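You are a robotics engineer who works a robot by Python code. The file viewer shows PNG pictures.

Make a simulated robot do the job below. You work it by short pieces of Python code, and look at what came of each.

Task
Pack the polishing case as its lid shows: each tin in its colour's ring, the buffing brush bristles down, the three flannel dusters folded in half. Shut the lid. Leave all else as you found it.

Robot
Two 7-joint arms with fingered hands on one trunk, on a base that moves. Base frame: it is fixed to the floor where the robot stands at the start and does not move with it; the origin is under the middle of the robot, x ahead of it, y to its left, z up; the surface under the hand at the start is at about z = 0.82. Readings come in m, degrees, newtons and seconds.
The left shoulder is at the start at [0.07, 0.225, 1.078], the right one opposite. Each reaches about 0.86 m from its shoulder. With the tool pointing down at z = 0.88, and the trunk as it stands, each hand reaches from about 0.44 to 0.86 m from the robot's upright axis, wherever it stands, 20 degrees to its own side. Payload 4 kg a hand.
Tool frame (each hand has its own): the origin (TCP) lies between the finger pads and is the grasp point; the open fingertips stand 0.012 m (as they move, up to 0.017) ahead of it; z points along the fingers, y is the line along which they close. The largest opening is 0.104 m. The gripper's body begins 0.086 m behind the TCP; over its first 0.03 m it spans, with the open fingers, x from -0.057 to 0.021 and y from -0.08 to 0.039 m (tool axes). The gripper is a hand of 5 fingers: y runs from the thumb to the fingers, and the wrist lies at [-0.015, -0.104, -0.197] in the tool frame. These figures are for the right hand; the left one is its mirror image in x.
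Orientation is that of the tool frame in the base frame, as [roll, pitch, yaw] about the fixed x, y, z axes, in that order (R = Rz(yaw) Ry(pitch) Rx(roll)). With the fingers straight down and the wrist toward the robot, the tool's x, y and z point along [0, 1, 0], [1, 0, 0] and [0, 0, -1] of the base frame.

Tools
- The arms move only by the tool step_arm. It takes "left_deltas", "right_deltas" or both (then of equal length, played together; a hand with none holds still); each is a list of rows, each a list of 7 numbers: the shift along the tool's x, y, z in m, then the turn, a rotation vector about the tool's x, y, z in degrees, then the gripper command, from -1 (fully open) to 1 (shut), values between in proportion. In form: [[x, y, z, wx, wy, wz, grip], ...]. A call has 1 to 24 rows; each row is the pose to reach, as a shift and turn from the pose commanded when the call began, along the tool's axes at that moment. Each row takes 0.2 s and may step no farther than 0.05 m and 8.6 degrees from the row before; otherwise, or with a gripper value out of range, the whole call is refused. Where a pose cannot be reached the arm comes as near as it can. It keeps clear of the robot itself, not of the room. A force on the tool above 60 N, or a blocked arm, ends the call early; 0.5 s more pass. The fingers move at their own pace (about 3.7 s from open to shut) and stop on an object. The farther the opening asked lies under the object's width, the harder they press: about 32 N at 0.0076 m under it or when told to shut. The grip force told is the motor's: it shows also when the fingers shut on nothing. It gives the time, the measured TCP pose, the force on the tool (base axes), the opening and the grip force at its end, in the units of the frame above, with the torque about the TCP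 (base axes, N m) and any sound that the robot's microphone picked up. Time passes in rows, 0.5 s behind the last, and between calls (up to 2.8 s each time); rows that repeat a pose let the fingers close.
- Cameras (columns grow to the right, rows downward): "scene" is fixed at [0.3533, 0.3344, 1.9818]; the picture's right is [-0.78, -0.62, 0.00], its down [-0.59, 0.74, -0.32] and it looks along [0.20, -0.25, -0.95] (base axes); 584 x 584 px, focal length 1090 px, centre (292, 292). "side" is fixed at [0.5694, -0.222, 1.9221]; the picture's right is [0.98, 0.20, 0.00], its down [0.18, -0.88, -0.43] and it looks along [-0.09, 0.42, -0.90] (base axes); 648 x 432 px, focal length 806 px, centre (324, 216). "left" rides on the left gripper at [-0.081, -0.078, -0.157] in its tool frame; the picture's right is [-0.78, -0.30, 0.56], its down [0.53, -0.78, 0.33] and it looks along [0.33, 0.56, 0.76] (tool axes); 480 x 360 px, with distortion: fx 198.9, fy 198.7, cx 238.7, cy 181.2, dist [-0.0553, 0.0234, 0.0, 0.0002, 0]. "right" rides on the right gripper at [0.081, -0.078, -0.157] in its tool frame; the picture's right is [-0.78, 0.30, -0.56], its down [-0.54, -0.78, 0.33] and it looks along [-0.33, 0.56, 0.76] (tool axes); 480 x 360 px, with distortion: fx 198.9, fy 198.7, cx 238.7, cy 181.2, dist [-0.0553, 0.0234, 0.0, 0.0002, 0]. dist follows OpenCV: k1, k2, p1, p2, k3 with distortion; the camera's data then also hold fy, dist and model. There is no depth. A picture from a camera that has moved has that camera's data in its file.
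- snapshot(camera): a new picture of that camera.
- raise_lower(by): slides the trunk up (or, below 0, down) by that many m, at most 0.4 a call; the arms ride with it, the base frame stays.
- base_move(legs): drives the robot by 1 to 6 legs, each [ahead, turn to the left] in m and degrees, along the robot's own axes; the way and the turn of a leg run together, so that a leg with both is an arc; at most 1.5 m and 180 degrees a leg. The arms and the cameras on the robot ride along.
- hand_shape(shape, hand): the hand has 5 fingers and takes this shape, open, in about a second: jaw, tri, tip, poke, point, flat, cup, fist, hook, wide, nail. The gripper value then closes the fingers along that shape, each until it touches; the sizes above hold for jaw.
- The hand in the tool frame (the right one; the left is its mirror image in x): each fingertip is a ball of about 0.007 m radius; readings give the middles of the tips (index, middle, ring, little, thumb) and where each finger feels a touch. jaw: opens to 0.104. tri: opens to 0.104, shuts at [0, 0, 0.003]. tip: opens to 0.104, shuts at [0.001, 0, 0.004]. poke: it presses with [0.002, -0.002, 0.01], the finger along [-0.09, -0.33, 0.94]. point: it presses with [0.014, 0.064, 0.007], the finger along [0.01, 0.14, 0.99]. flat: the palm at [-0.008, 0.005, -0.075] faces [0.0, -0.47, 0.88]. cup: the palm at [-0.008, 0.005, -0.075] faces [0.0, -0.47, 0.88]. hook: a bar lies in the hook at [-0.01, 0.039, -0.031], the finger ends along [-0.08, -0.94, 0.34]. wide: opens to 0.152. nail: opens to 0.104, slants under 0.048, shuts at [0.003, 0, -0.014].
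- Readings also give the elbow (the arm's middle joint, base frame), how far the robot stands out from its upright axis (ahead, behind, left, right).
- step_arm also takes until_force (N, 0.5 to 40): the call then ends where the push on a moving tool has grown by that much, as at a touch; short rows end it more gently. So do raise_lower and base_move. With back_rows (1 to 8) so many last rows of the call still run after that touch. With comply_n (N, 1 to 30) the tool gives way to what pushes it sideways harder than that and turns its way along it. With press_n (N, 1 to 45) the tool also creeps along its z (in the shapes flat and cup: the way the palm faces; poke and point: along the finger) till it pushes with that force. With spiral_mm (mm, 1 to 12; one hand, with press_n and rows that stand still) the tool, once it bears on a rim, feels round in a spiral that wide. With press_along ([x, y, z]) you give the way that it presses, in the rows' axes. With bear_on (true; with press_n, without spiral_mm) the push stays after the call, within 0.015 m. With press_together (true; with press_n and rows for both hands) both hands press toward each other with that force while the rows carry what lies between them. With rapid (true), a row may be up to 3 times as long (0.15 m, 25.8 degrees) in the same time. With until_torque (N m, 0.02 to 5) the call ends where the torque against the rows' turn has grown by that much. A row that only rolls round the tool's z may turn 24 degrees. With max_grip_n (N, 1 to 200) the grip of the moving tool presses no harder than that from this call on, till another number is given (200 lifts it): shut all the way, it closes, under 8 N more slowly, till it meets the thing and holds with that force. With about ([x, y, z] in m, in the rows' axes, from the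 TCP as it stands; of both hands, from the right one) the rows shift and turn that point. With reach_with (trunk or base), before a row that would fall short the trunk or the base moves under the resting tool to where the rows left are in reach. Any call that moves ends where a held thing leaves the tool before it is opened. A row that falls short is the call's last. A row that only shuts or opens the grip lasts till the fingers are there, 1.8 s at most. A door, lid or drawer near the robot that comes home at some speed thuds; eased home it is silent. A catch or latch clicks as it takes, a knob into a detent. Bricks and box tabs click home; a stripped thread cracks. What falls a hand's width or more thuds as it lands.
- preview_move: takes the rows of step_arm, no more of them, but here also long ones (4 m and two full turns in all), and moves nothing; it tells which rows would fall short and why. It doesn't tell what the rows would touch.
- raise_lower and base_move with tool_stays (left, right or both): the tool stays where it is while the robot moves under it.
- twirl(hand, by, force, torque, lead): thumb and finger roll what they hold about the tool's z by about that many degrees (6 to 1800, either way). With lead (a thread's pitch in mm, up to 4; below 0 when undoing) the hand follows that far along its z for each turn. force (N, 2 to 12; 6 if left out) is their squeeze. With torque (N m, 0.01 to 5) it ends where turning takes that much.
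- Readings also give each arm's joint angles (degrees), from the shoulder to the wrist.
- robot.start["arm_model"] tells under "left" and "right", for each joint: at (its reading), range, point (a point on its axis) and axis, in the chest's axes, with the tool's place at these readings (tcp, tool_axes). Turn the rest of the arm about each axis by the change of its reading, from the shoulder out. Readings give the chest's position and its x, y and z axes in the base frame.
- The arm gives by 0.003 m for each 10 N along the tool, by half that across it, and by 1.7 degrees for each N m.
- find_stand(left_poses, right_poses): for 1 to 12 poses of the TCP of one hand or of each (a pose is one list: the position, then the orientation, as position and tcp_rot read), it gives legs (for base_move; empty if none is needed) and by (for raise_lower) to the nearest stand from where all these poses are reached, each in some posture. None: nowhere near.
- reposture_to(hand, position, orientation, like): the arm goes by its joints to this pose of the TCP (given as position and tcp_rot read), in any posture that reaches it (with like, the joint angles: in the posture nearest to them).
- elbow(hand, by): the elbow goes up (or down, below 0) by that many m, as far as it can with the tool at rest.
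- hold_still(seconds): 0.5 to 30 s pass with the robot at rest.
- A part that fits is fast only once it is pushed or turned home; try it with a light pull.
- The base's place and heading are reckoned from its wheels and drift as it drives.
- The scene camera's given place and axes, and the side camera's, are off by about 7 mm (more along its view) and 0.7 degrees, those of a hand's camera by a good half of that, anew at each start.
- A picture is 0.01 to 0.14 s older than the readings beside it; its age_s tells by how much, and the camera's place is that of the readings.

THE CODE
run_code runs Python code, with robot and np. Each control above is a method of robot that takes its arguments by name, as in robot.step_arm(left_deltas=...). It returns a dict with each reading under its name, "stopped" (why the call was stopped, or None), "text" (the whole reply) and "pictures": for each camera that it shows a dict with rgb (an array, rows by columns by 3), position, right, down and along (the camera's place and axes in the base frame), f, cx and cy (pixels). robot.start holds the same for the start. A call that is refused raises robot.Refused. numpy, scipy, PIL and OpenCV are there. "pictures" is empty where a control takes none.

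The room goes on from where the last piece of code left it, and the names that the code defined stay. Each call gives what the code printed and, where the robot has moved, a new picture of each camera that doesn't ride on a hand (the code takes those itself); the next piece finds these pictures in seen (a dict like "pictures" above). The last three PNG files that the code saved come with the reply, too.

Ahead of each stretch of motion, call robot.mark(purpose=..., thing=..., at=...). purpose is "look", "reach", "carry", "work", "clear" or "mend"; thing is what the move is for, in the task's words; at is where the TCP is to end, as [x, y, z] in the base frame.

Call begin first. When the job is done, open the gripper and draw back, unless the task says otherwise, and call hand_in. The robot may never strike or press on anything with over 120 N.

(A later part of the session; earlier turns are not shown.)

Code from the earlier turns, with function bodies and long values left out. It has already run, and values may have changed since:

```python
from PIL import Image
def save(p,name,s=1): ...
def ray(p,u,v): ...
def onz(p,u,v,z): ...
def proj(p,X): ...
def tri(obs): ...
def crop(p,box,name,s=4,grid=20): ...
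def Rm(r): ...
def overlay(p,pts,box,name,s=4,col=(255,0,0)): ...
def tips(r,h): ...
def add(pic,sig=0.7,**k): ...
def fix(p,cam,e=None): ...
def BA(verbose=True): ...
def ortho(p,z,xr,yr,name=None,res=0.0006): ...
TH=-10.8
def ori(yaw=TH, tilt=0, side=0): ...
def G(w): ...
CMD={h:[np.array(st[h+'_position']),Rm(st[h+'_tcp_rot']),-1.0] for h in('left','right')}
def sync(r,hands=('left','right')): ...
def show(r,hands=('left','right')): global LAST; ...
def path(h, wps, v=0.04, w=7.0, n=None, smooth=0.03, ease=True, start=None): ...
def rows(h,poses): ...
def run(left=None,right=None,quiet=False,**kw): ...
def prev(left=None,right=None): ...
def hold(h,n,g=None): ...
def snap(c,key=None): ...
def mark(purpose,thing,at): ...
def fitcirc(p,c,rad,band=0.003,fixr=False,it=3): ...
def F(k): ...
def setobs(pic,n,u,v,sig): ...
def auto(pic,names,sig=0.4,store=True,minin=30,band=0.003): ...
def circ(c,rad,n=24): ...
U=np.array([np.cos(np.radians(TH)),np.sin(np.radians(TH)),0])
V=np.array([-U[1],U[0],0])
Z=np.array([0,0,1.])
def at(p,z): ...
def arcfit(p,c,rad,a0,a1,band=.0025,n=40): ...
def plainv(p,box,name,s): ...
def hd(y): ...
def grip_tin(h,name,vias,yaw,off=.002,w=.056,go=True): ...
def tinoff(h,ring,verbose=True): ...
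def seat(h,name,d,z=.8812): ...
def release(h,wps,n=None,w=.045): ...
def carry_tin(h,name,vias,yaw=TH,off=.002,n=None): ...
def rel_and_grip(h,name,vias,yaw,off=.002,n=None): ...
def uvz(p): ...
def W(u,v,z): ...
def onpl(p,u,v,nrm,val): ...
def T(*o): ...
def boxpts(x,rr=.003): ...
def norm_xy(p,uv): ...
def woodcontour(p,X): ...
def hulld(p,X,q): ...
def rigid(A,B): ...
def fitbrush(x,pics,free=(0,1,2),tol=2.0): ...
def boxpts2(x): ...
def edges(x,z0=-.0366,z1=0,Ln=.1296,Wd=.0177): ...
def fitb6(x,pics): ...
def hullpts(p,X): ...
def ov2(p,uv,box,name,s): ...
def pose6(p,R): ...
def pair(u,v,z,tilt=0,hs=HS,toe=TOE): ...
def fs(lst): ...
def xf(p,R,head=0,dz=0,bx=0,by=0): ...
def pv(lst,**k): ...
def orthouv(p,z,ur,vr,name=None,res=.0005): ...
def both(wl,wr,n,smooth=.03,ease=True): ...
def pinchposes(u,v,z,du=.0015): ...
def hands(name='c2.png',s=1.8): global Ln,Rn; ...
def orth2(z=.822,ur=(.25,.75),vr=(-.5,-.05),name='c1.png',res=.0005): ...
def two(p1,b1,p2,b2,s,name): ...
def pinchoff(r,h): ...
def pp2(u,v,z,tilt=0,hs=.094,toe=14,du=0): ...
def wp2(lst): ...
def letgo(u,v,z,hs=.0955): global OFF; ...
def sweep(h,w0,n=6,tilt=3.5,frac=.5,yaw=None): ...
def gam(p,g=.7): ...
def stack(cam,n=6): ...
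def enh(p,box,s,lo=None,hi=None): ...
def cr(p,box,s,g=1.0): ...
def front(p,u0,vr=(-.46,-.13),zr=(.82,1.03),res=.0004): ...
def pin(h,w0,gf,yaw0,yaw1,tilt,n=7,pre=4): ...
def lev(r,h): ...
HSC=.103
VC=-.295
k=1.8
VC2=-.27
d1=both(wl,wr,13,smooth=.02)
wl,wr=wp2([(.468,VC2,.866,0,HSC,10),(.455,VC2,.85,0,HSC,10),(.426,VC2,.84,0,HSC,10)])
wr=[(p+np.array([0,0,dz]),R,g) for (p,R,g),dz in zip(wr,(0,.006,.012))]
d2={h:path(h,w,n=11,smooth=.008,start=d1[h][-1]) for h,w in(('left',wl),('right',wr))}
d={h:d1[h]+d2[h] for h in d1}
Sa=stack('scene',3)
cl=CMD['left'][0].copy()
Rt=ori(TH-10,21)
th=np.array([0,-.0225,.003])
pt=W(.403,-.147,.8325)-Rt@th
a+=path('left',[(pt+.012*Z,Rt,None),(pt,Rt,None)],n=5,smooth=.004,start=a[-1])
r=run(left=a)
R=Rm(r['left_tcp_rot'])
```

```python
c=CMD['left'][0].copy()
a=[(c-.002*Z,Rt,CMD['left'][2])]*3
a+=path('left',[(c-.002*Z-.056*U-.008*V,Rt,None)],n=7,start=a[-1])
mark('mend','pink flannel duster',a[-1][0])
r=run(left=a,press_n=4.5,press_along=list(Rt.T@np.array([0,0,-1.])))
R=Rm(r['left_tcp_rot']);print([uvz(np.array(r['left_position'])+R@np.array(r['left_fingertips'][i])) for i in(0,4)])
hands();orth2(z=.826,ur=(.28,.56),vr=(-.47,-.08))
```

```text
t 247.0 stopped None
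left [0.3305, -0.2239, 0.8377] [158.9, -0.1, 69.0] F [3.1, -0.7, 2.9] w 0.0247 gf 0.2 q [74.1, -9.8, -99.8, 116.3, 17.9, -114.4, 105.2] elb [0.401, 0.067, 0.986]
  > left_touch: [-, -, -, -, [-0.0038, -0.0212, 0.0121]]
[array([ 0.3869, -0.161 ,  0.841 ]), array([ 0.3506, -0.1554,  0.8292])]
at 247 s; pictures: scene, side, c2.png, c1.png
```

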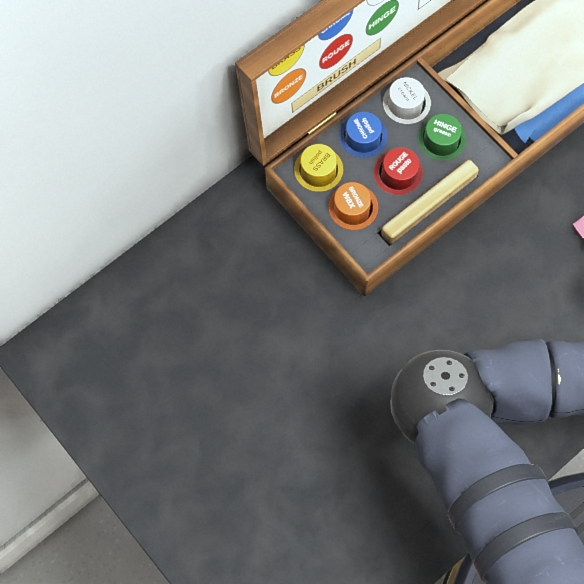

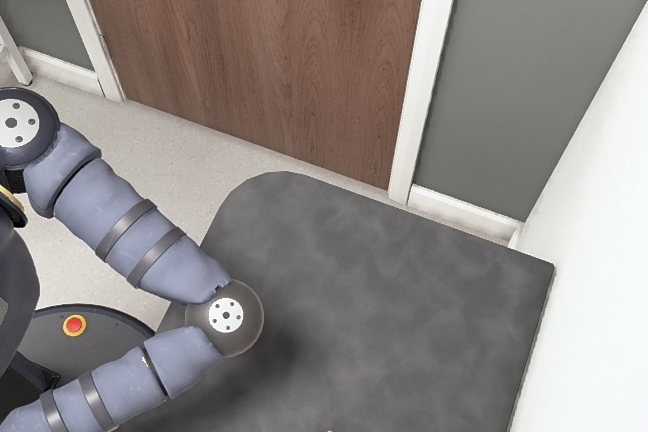

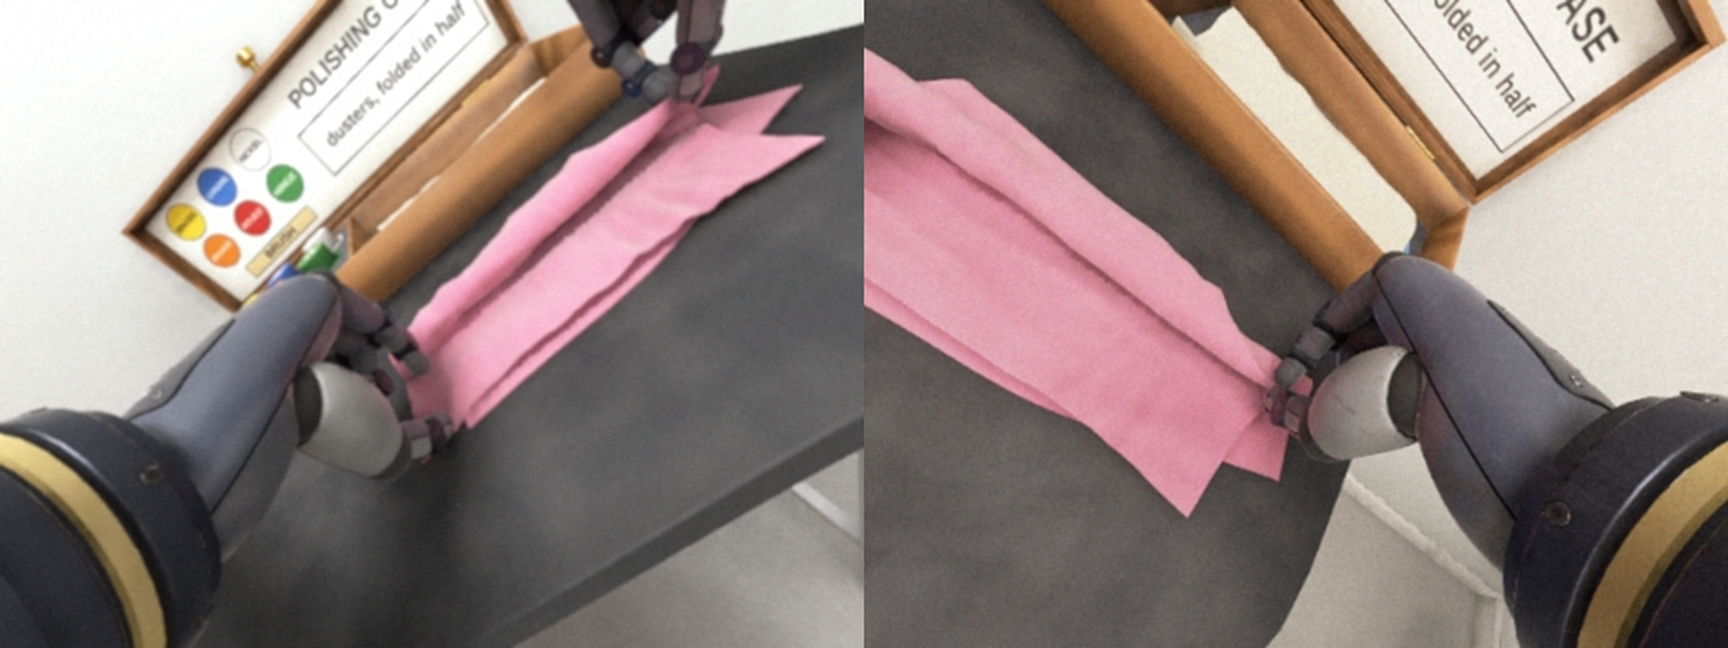

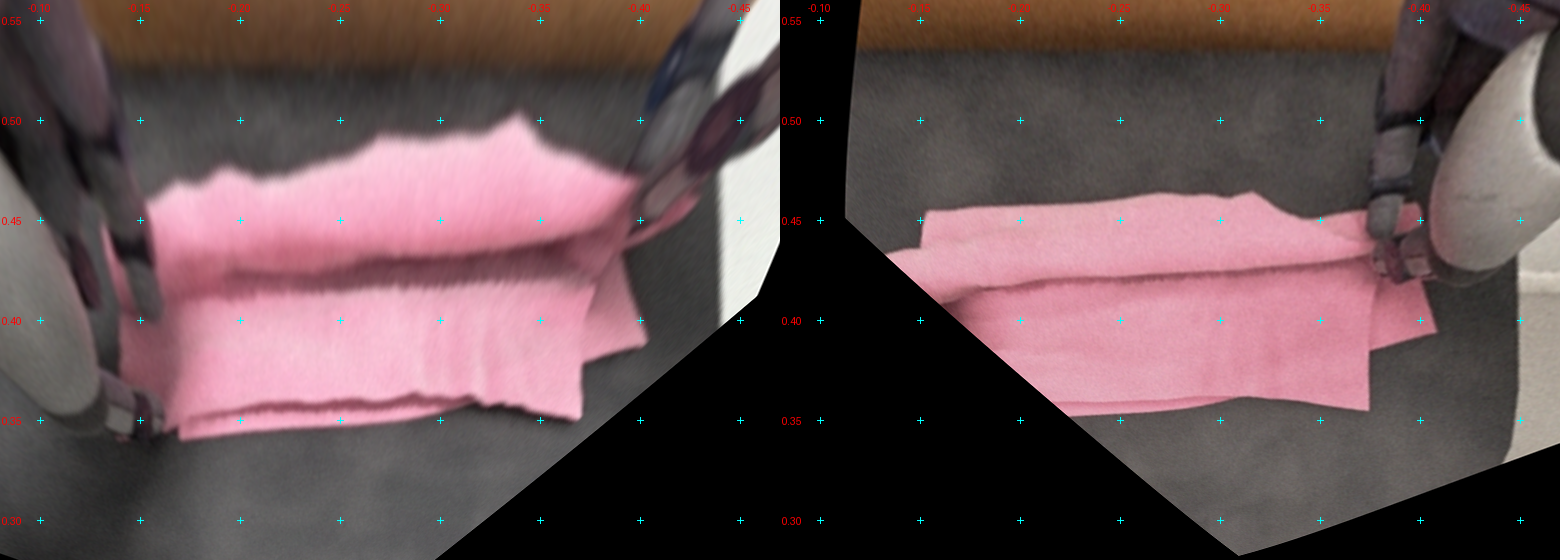

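```python
c=CMD['left'][0].copy()
a=path('left',[(c-.001*Z-.019*U,Rt,None)],n=3)
Rp=ori(TH-9,-1.0);pp_=W(.446,-.177,.840)
a+=path('left',[(c-.019*U+.022*Z,Rt,G(.029)),(W(.43,-.174,.868),Rp,None),(at(pp_,.858),Rp,None),(pp_,Rp,None)],n=10,smooth=.008,start=a[-1])
q=prev(left=a)
mark('mend','pink flannel duster',pp_)
r=run(left=a)
R=Rm(r['left_tcp_rot']);print([uvz(np.array(r['left_position'])+R@np.array(r['left_fingertips'][i])) for i in(0,4)],lev(r,'left'))
hands();orth2(z=.826,ur=(.28,.56),vr=(-.47,-.08))
La=stack('left',4);Ra=stack('right',4)
Image.fromarray(np.hstack([cr(Ra,(0,0,120,110),7,1.3),cr(La,(190,170,310,280),7,2.0)])).save('c3.png')
```

```text
every row is in reach
left fingertips at the last pose, as now bent (base frame): [[0.426, -0.264, 0.835], [0.405, -0.247, 0.887], [0.408, -0.231, 0.895], [0.411, -0.22, 0.902], [0.388, -0.251, 0.838]]
t 250.3 stopped None
left [0.4054, -0.2564, 0.8391] [-179.0, -0.1, 70.3] F [1.1, 0.6, 1.7] w 0.03 gf 0.0 q [82.8, -6.1, -90.5, 95.3, 46.9, -93.0, 92.5] elb [0.42, 0.084, 1.036]
[array([ 0.468 , -0.1792,  0.8351]), array([ 0.4237, -0.1729,  0.836 ])] (np.float64(0.0008808040377484548), np.float64(0.04480412927398546))
at 250 s; pictures: scene, side, c2.png, c1.png, c3.png
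```

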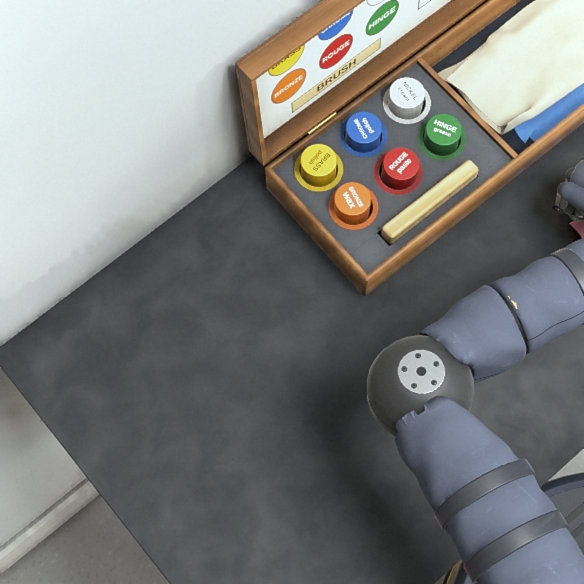

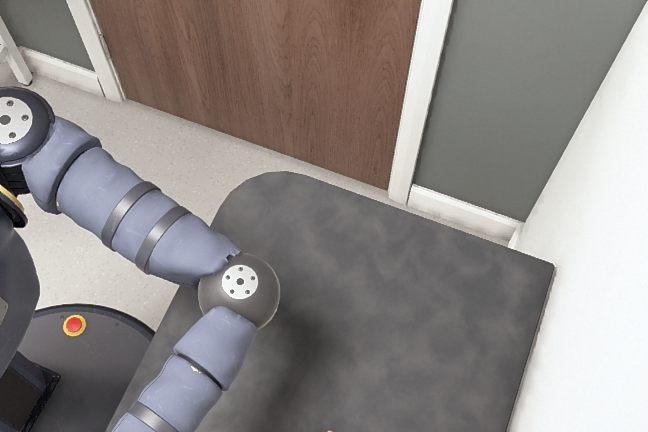

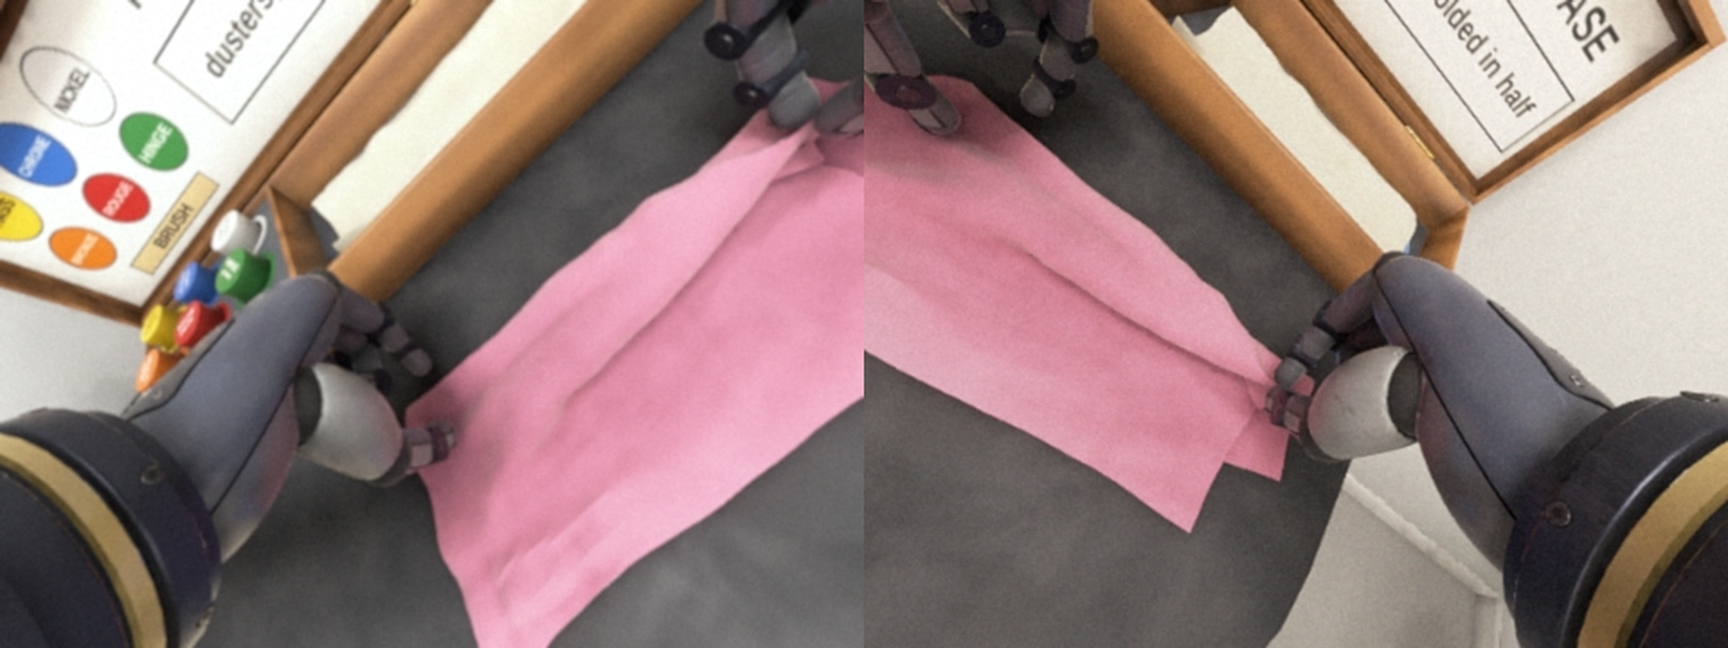

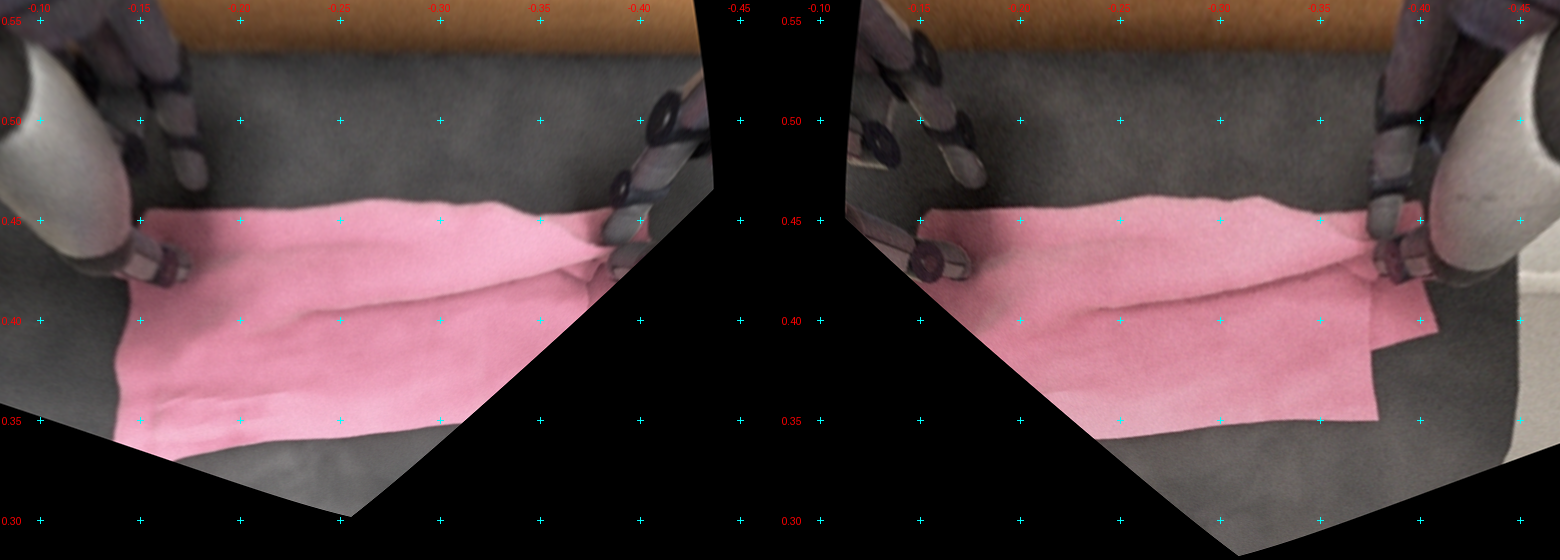

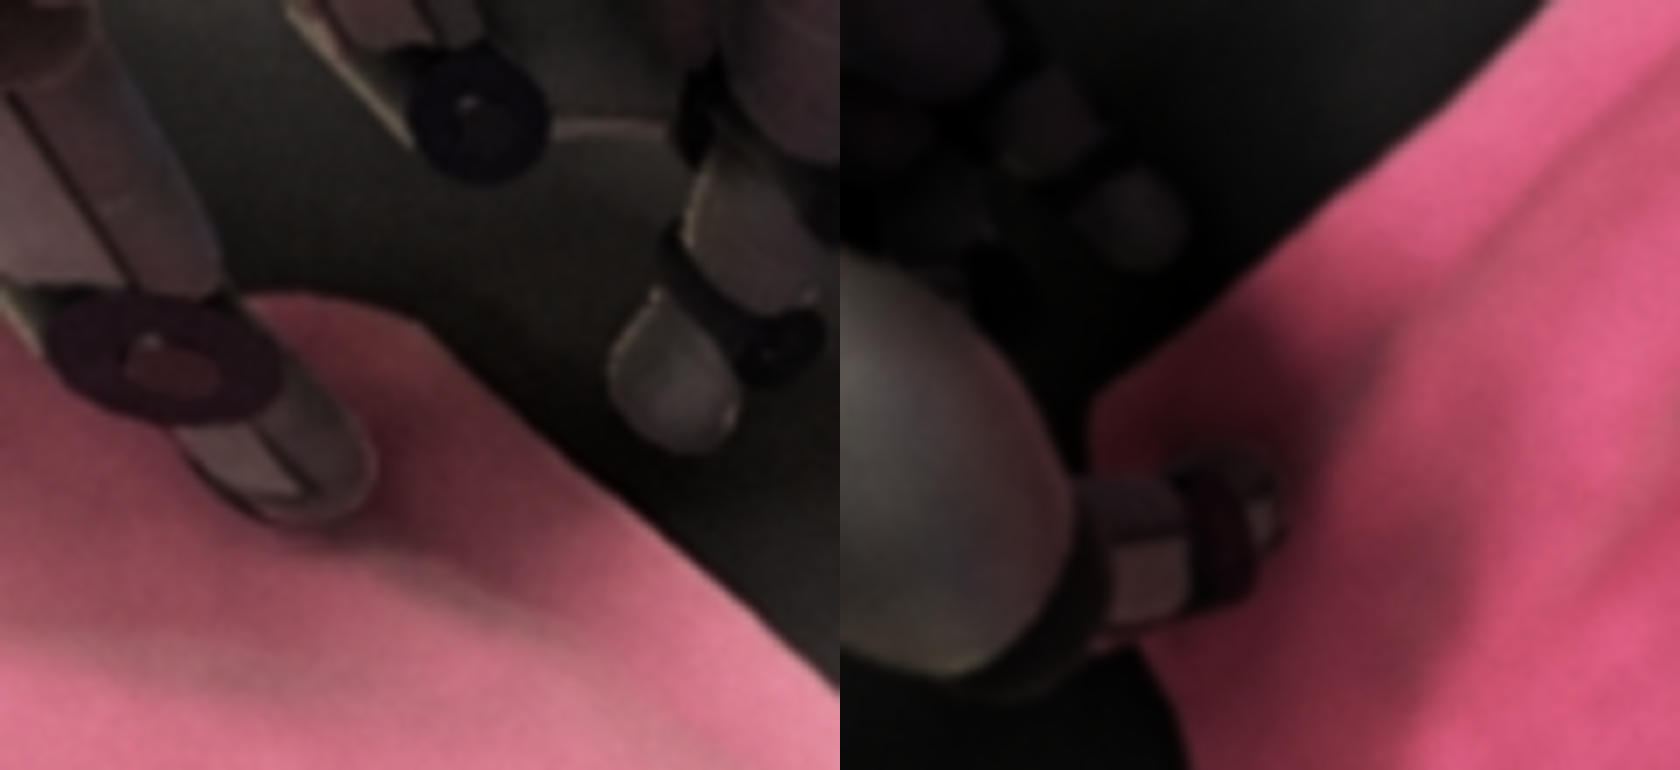

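```python
sync(r,['left']);CMD['left'][0]=CMD['left'][0]-.003*Z
a=pin('left',.029,1.0,TH-9,TH-10,-2.6,n=6,pre=5)
mark('work','pink flannel duster',at(a[-1][0],.831))
r=run(left=a,press_n=7,max_grip_n=10)
for h in('left','right'): print(h,uvz(r[h+'_position']),r[h+'_fingertips'][0],r[h+'_fingertips'][4],lev(r,h))
hands();orth2(z=.826,ur=(.28,.56),vr=(-.47,-.08))
La=stack('left',4);Ra=stack('right',4)
Image.fromarray(np.hstack([cr(Ra,(0,0,120,110),7,1.0),cr(La,(190,170,310,280),7,1.2)])).save('c3.png')
```

```text
off target {'left': array([ 0.    ,  0.0002, -0.0053])}
t 253.4 stopped None
left [0.4054, -0.2562, 0.8308] [-177.6, -0.1, 69.4] F [1.1, 0.6, 6.8] w 0.0118 gf 10.1 q [81.8, -5.8, -90.6, 94.4, 47.4, -91.7, 90.8] elb [0.42, 0.086, 1.031]
left [ 0.4462 -0.1757  0.8308] [-0.0015, 0.0064, 0.0032] [-0.0005, -0.008, 0.0006] (np.float64(0.0032024692253359447), np.float64(0.014666969693839283))
right [ 0.4247 -0.3745  0.8541] [0.0013, 0.0091, 0.0035] [0.0005, -0.0064, 0.0011] (np.float64(0.002400000000000002), np.float64(0.015705094714773292))
at 253 s; pictures: scene, side, c2.png, c1.png, c3.png
```

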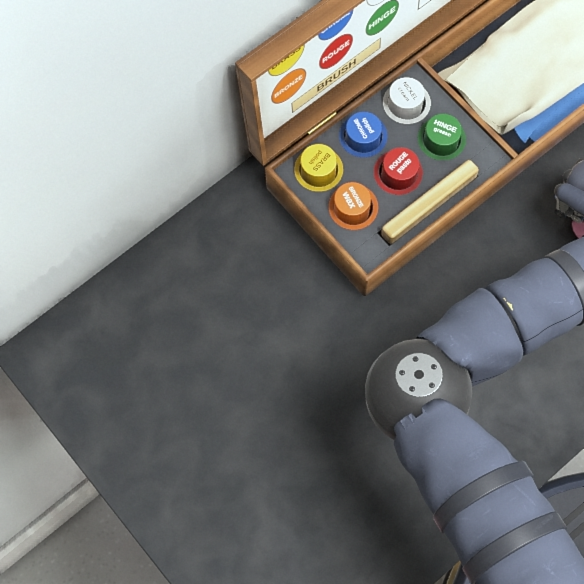

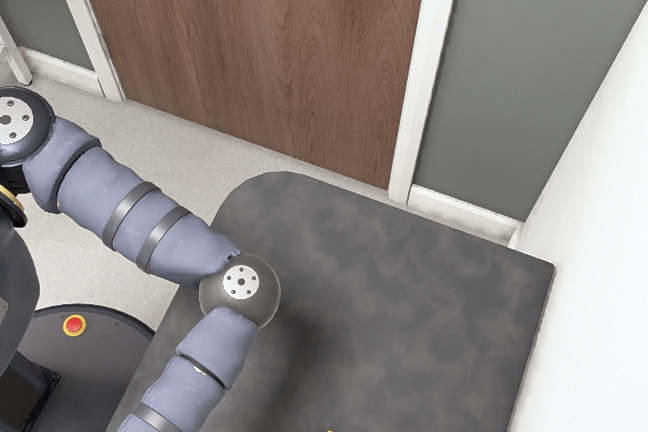

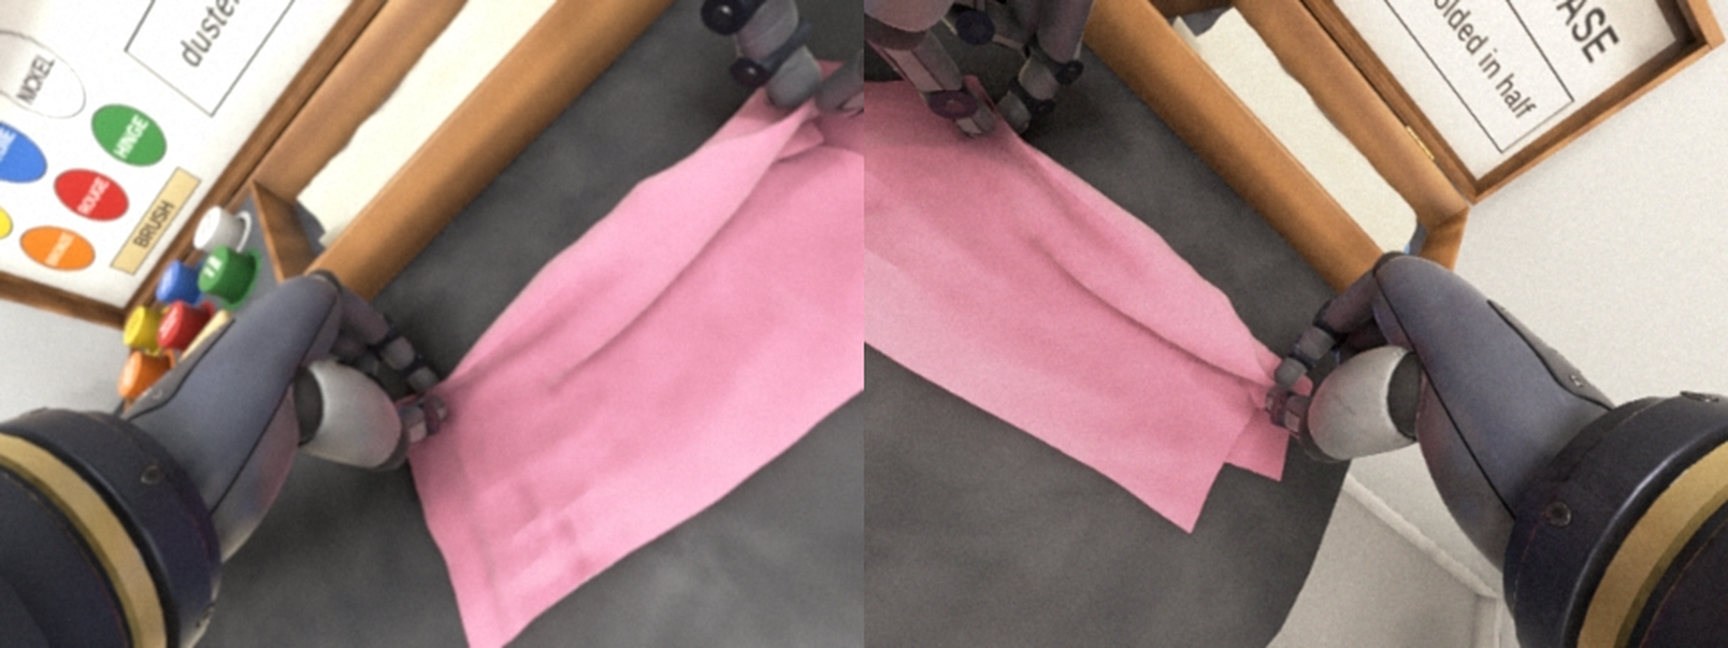

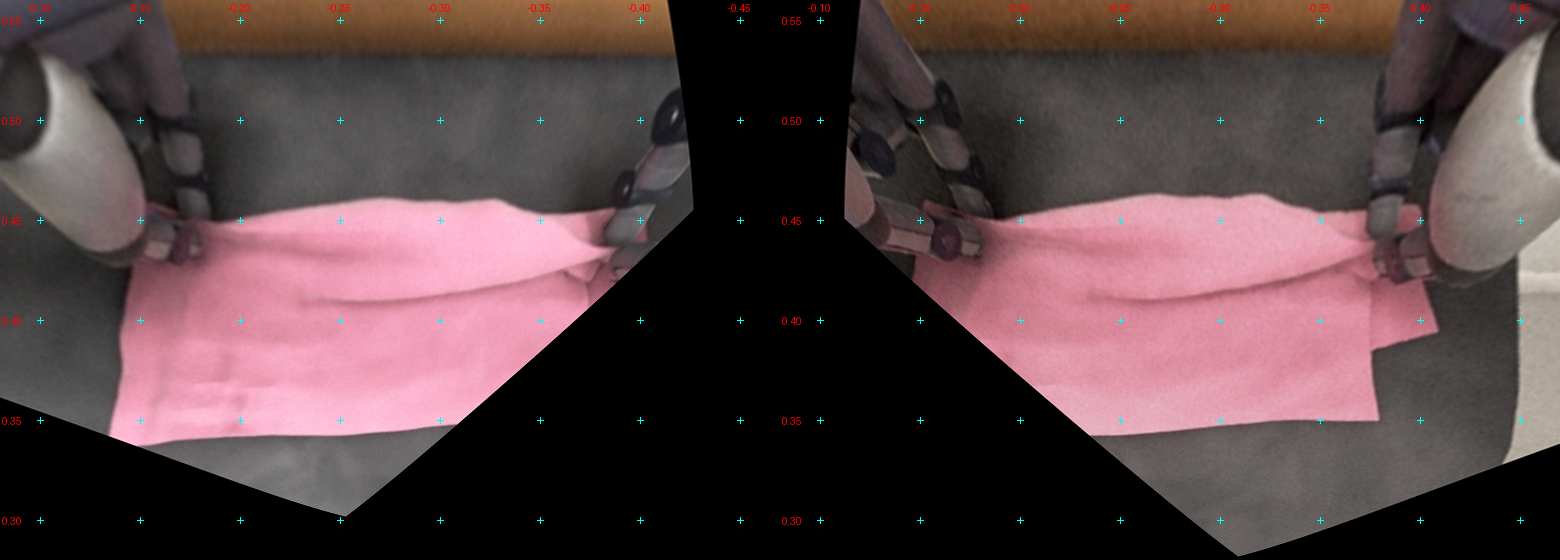

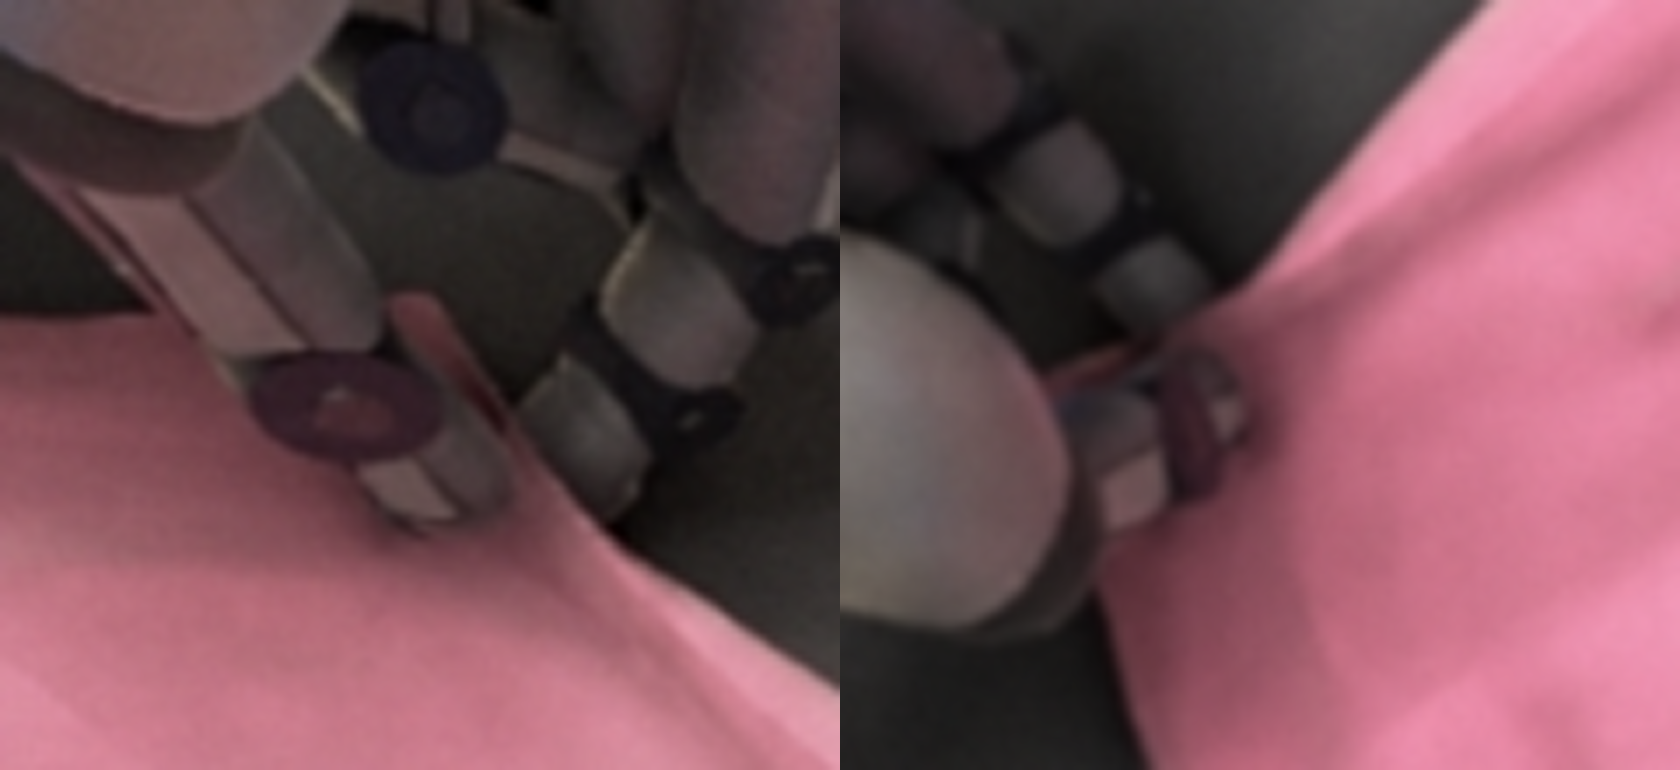

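```python
OFF={h:pinchoff(r,h) for h in('left','right')}
HSC=.101;VC=-.294
wl,wr=wp2([(.434,-.275,.865,0,.1,10,.009),(.43,-.278,.93,0,HSC,10,.003),(.45,-.285,1.0,3,HSC,10),(.50,VC,1.022,9,HSC,9),(.57,VC,1.024,16,HSC,9),(.65,VC,1.02,26,HSC,9),(.682,VC,1.005,28,HSC,9)])
d=both(wl,wr,18,smooth=.025)
q=prev(**d)
if 'every row is in reach' in q['text']:
    mark('carry','pink flannel duster',d['left'][-1][0])
    r=run(**d,max_grip_n=9)
    for h in('left','right'): print(h,uvz(r[h+'_position']),lev(r,h))
    hands()
    La=stack('left',3);Ra=stack('right',3);Sa=stack('scene',3)
    Image.fromarray(np.hstack([front(La,.683),front(Ra,.683)])).save('c1.png')
    Image.fromarray(cr(Sa,(410,0,570,130),7,.8)).save('c3.png')
```

```text
every row is in reach
left fingertips at the last pose, as now bent (base frame): [[0.64, -0.321, 1.005], [0.61, -0.298, 1.055], [0.61, -0.282, 1.059], [0.612, -0.269, 1.063], [0.628, -0.315, 0.999]]
right fingertips at the last pose, as now bent (base frame): [[0.603, -0.516, 1.009], [0.564, -0.523, 1.058], [0.558, -0.54, 1.063], [0.554, -0.552, 1.067], [0.589, -0.515, 1.003]]
t 257.6 stopped None
left [0.6342, -0.3175, 1.0039] [152.3, 0.2, 69.9] F [1.8, -0.8, 2.2] w 0.0079 gf 9.3 q [99.2, -9.5, -93.6, 62.1, 38.1, -65.9, 78.3] elb [0.411, 0.066, 1.128]
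right [0.5939, -0.5167, 1.0067] [151.7, 0.1, 88.4] F [-1.6, 0.1, -0.4] w 0.0101 gf 8.7 q [96.1, 67.3, -88.8, 88.4, -106.1, 33.3, -160.1] elb [0.101, -0.555, 1.093]
left [ 0.6825 -0.193   1.0039] (np.float64(-0.006255179343849908), np.float64(0.014458561477546789))
right [ 0.6802 -0.3963  1.0067] (np.float64(-0.0052338173554191516), np.float64(0.015705094714773292))
at 259 s; pictures: scene, side, c2.png, c1.png, c3.png
```

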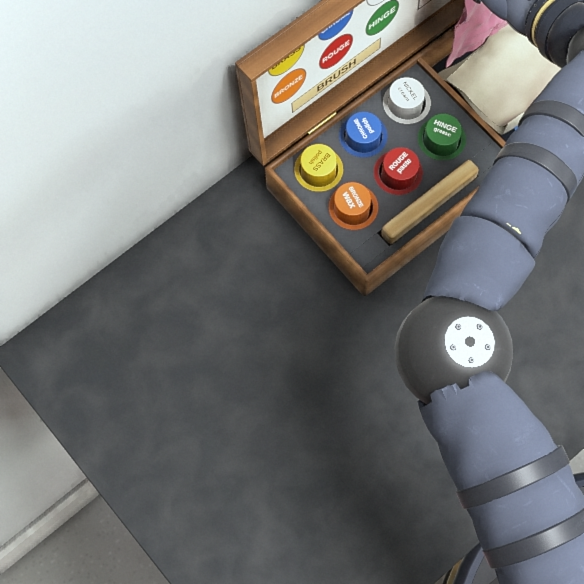

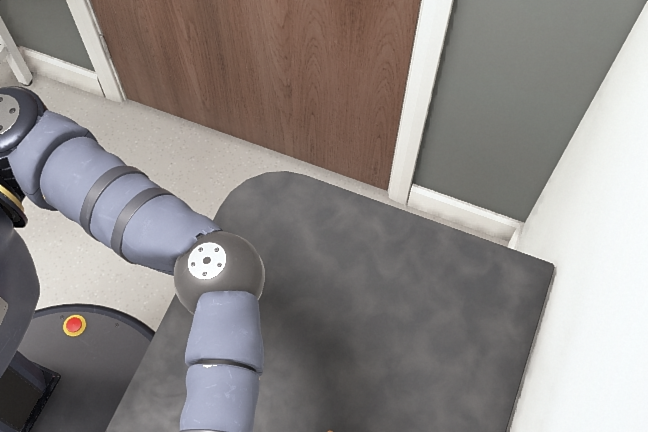

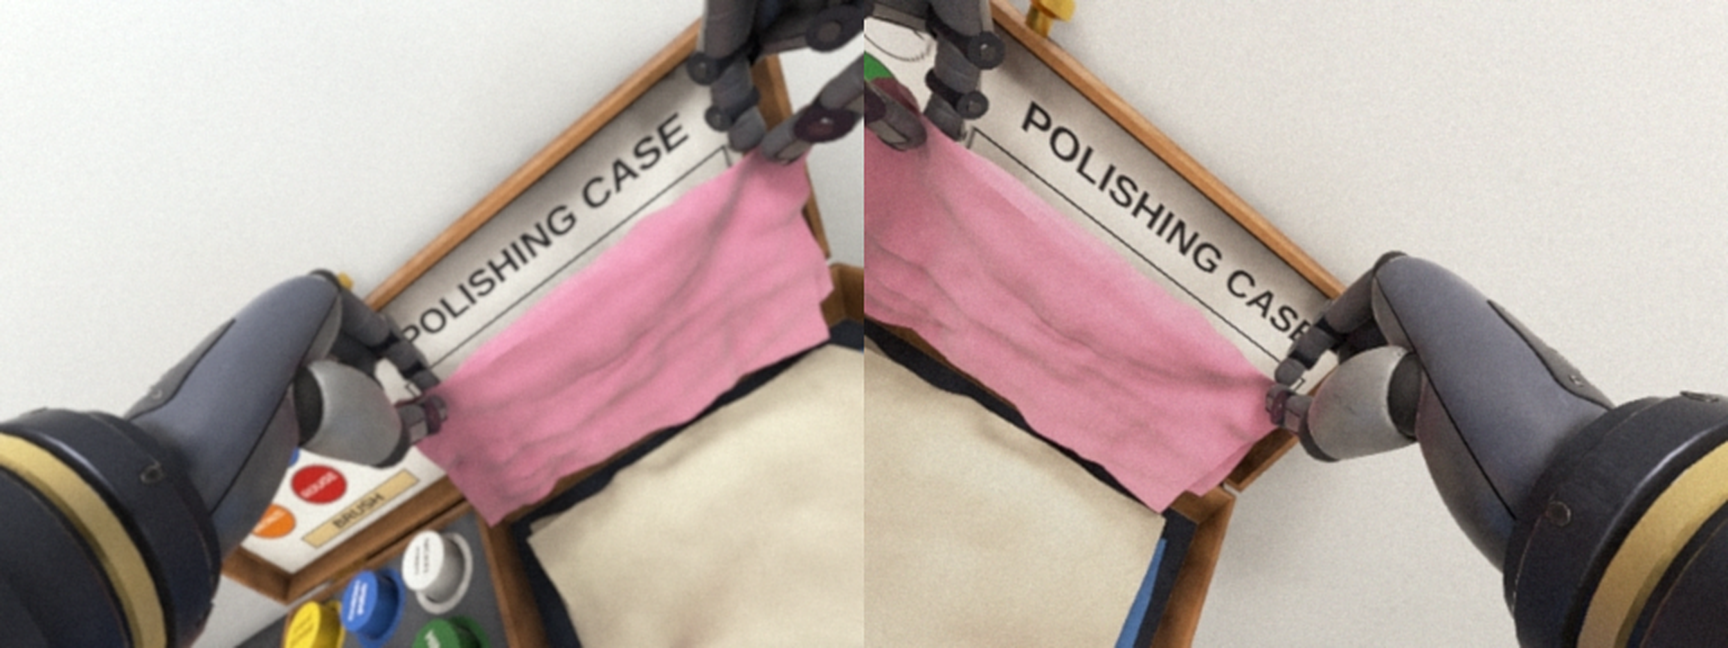

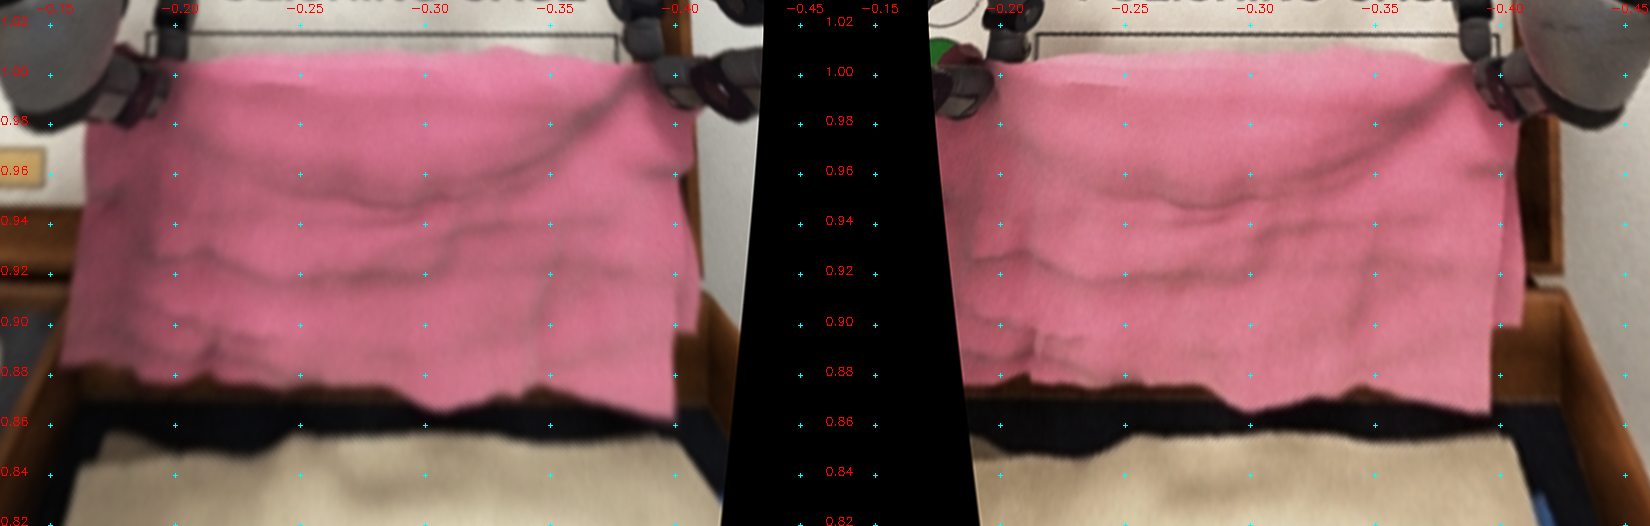

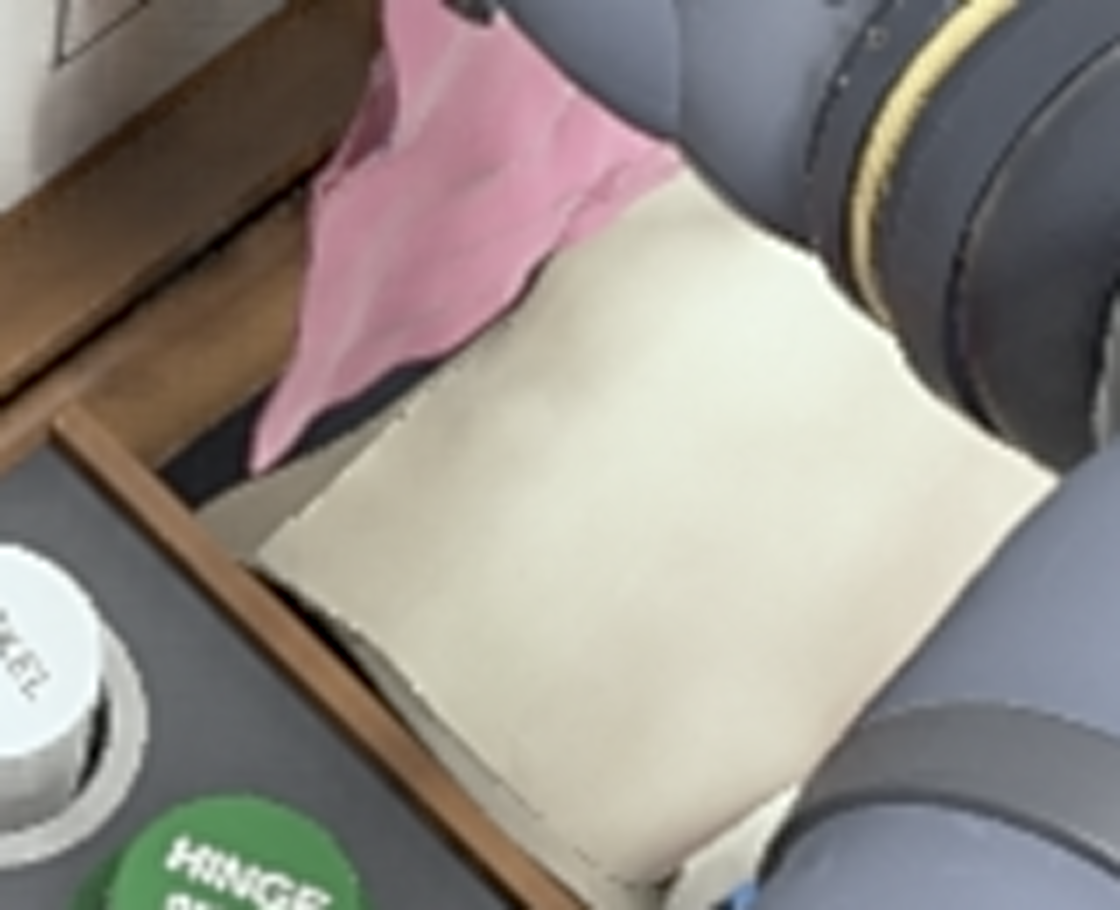

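```python
for nm,obs in[('NL',[(Sa,410+258/7,474/7),(La,491/k,526/k)]),('NR',[(La,828/k,341/k),(Ra,(1160-864)/k,512/k)]),('FR',[(La,833/k,291/k),(Ra,(1201-864)/k,496/k)])]:
    X,e=tri(obs);h='left' if nm[1]=='L' else 'right'
    P=np.array(r[h+'_position'])+Rm(r[h+'_tcp_rot'])@pinchoff(r,h)
    print(nm,uvz(X),e,'dist from pinch',np.linalg.norm(X-P).round(4))
for z in(.87,.88,.89,.9,.92): print(z,uvz(onz(Sa,410+313/7,187/7,z)))
Image.fromarray(np.hstack([cr(La,(220,60,480,310),3.5,1.5),cr(Ra,(0,50,260,300),3.5,1.5)])).save('c1.png')
```

```text
NL [ 0.6776 -0.1547  0.8851] [0.0007, 0.0007] dist from pinch 0.1232
NR [ 0.6796 -0.3973  0.8625] [0.0006, 0.0006] dist from pinch 0.1428
FR [ 0.6861 -0.4115  0.8907] [0.001, 0.001] dist from pinch 0.1159
0.87 [ 0.7167 -0.2063  0.87  ]
0.88 [ 0.7129 -0.2008  0.88  ]
0.89 [ 0.709  -0.1954  0.89  ]
0.9 [ 0.7051 -0.19    0.9   ]
0.92 [ 0.6974 -0.1792  0.92  ]
at 259 s; pictures: c1.png
```

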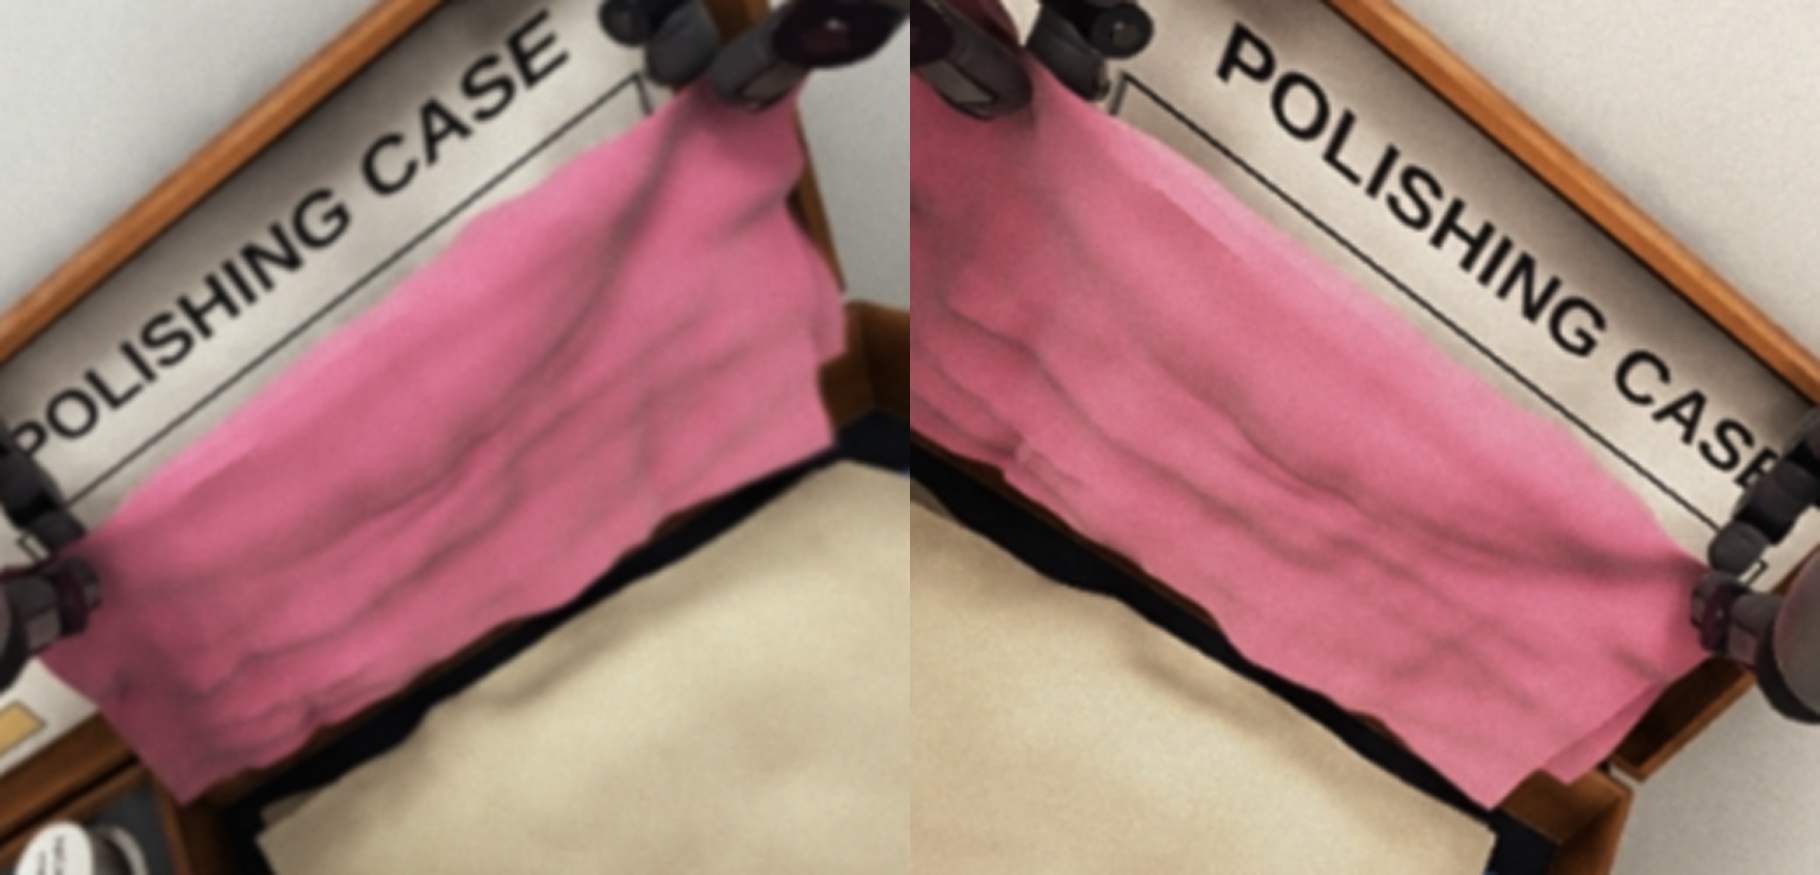

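```python
VC=-.299
wl,wr=wp2([(.689,-.304,.994,28,HSC,9),(.680,VC,.963,25,HSC,9),(.654,VC,.937,18,HSC,9),(.622,VC,.905,8,HSC,10),(.589,VC,.872,-2,HSC,11)])
d=both(wl,wr,16,smooth=.008)
mark('carry','pink flannel duster',d['left'][-1][0])
r=run(**d)
for h in('left','right'): print(h,uvz(r[h+'_position']),lev(r,h))
hands();orth2(z=.848,ur=(.5,.75))
Sa=stack('scene',4);Image.fromarray(cr(Sa,(420,0,584,150),7,1.0)).save('c3.png')
```

```text
t 262.6 stopped None
left [0.5419, -0.305, 0.8709] [-177.7, 0.2, 67.8] F [0.5, -0.2, 0.4] w 0.0079 gf 8.6 q [88.8, -11.9, -89.1, 60.5, 57.0, -74.8, 66.6] elb [0.409, 0.053, 1.071]
right [0.5024, -0.5042, 0.8743] [-178.2, 0.0, 90.3] F [-0.3, -0.9, 0.9] w 0.0101 gf 8.9 q [94.7, 68.3, -96.5, 91.1, -95.7, 53.3, -167.2] elb [0.096, -0.557, 1.086]
left [ 0.5895 -0.1981  0.8709] (np.float64(0.0010732996638594882), np.float64(0.014458561477546789))
right [ 0.588  -0.4011  0.8743] (np.float64(0.00288568251058875), np.float64(0.015705094714773292))
at 263 s; pictures: scene, side, c2.png, c1.png, c3.png
```

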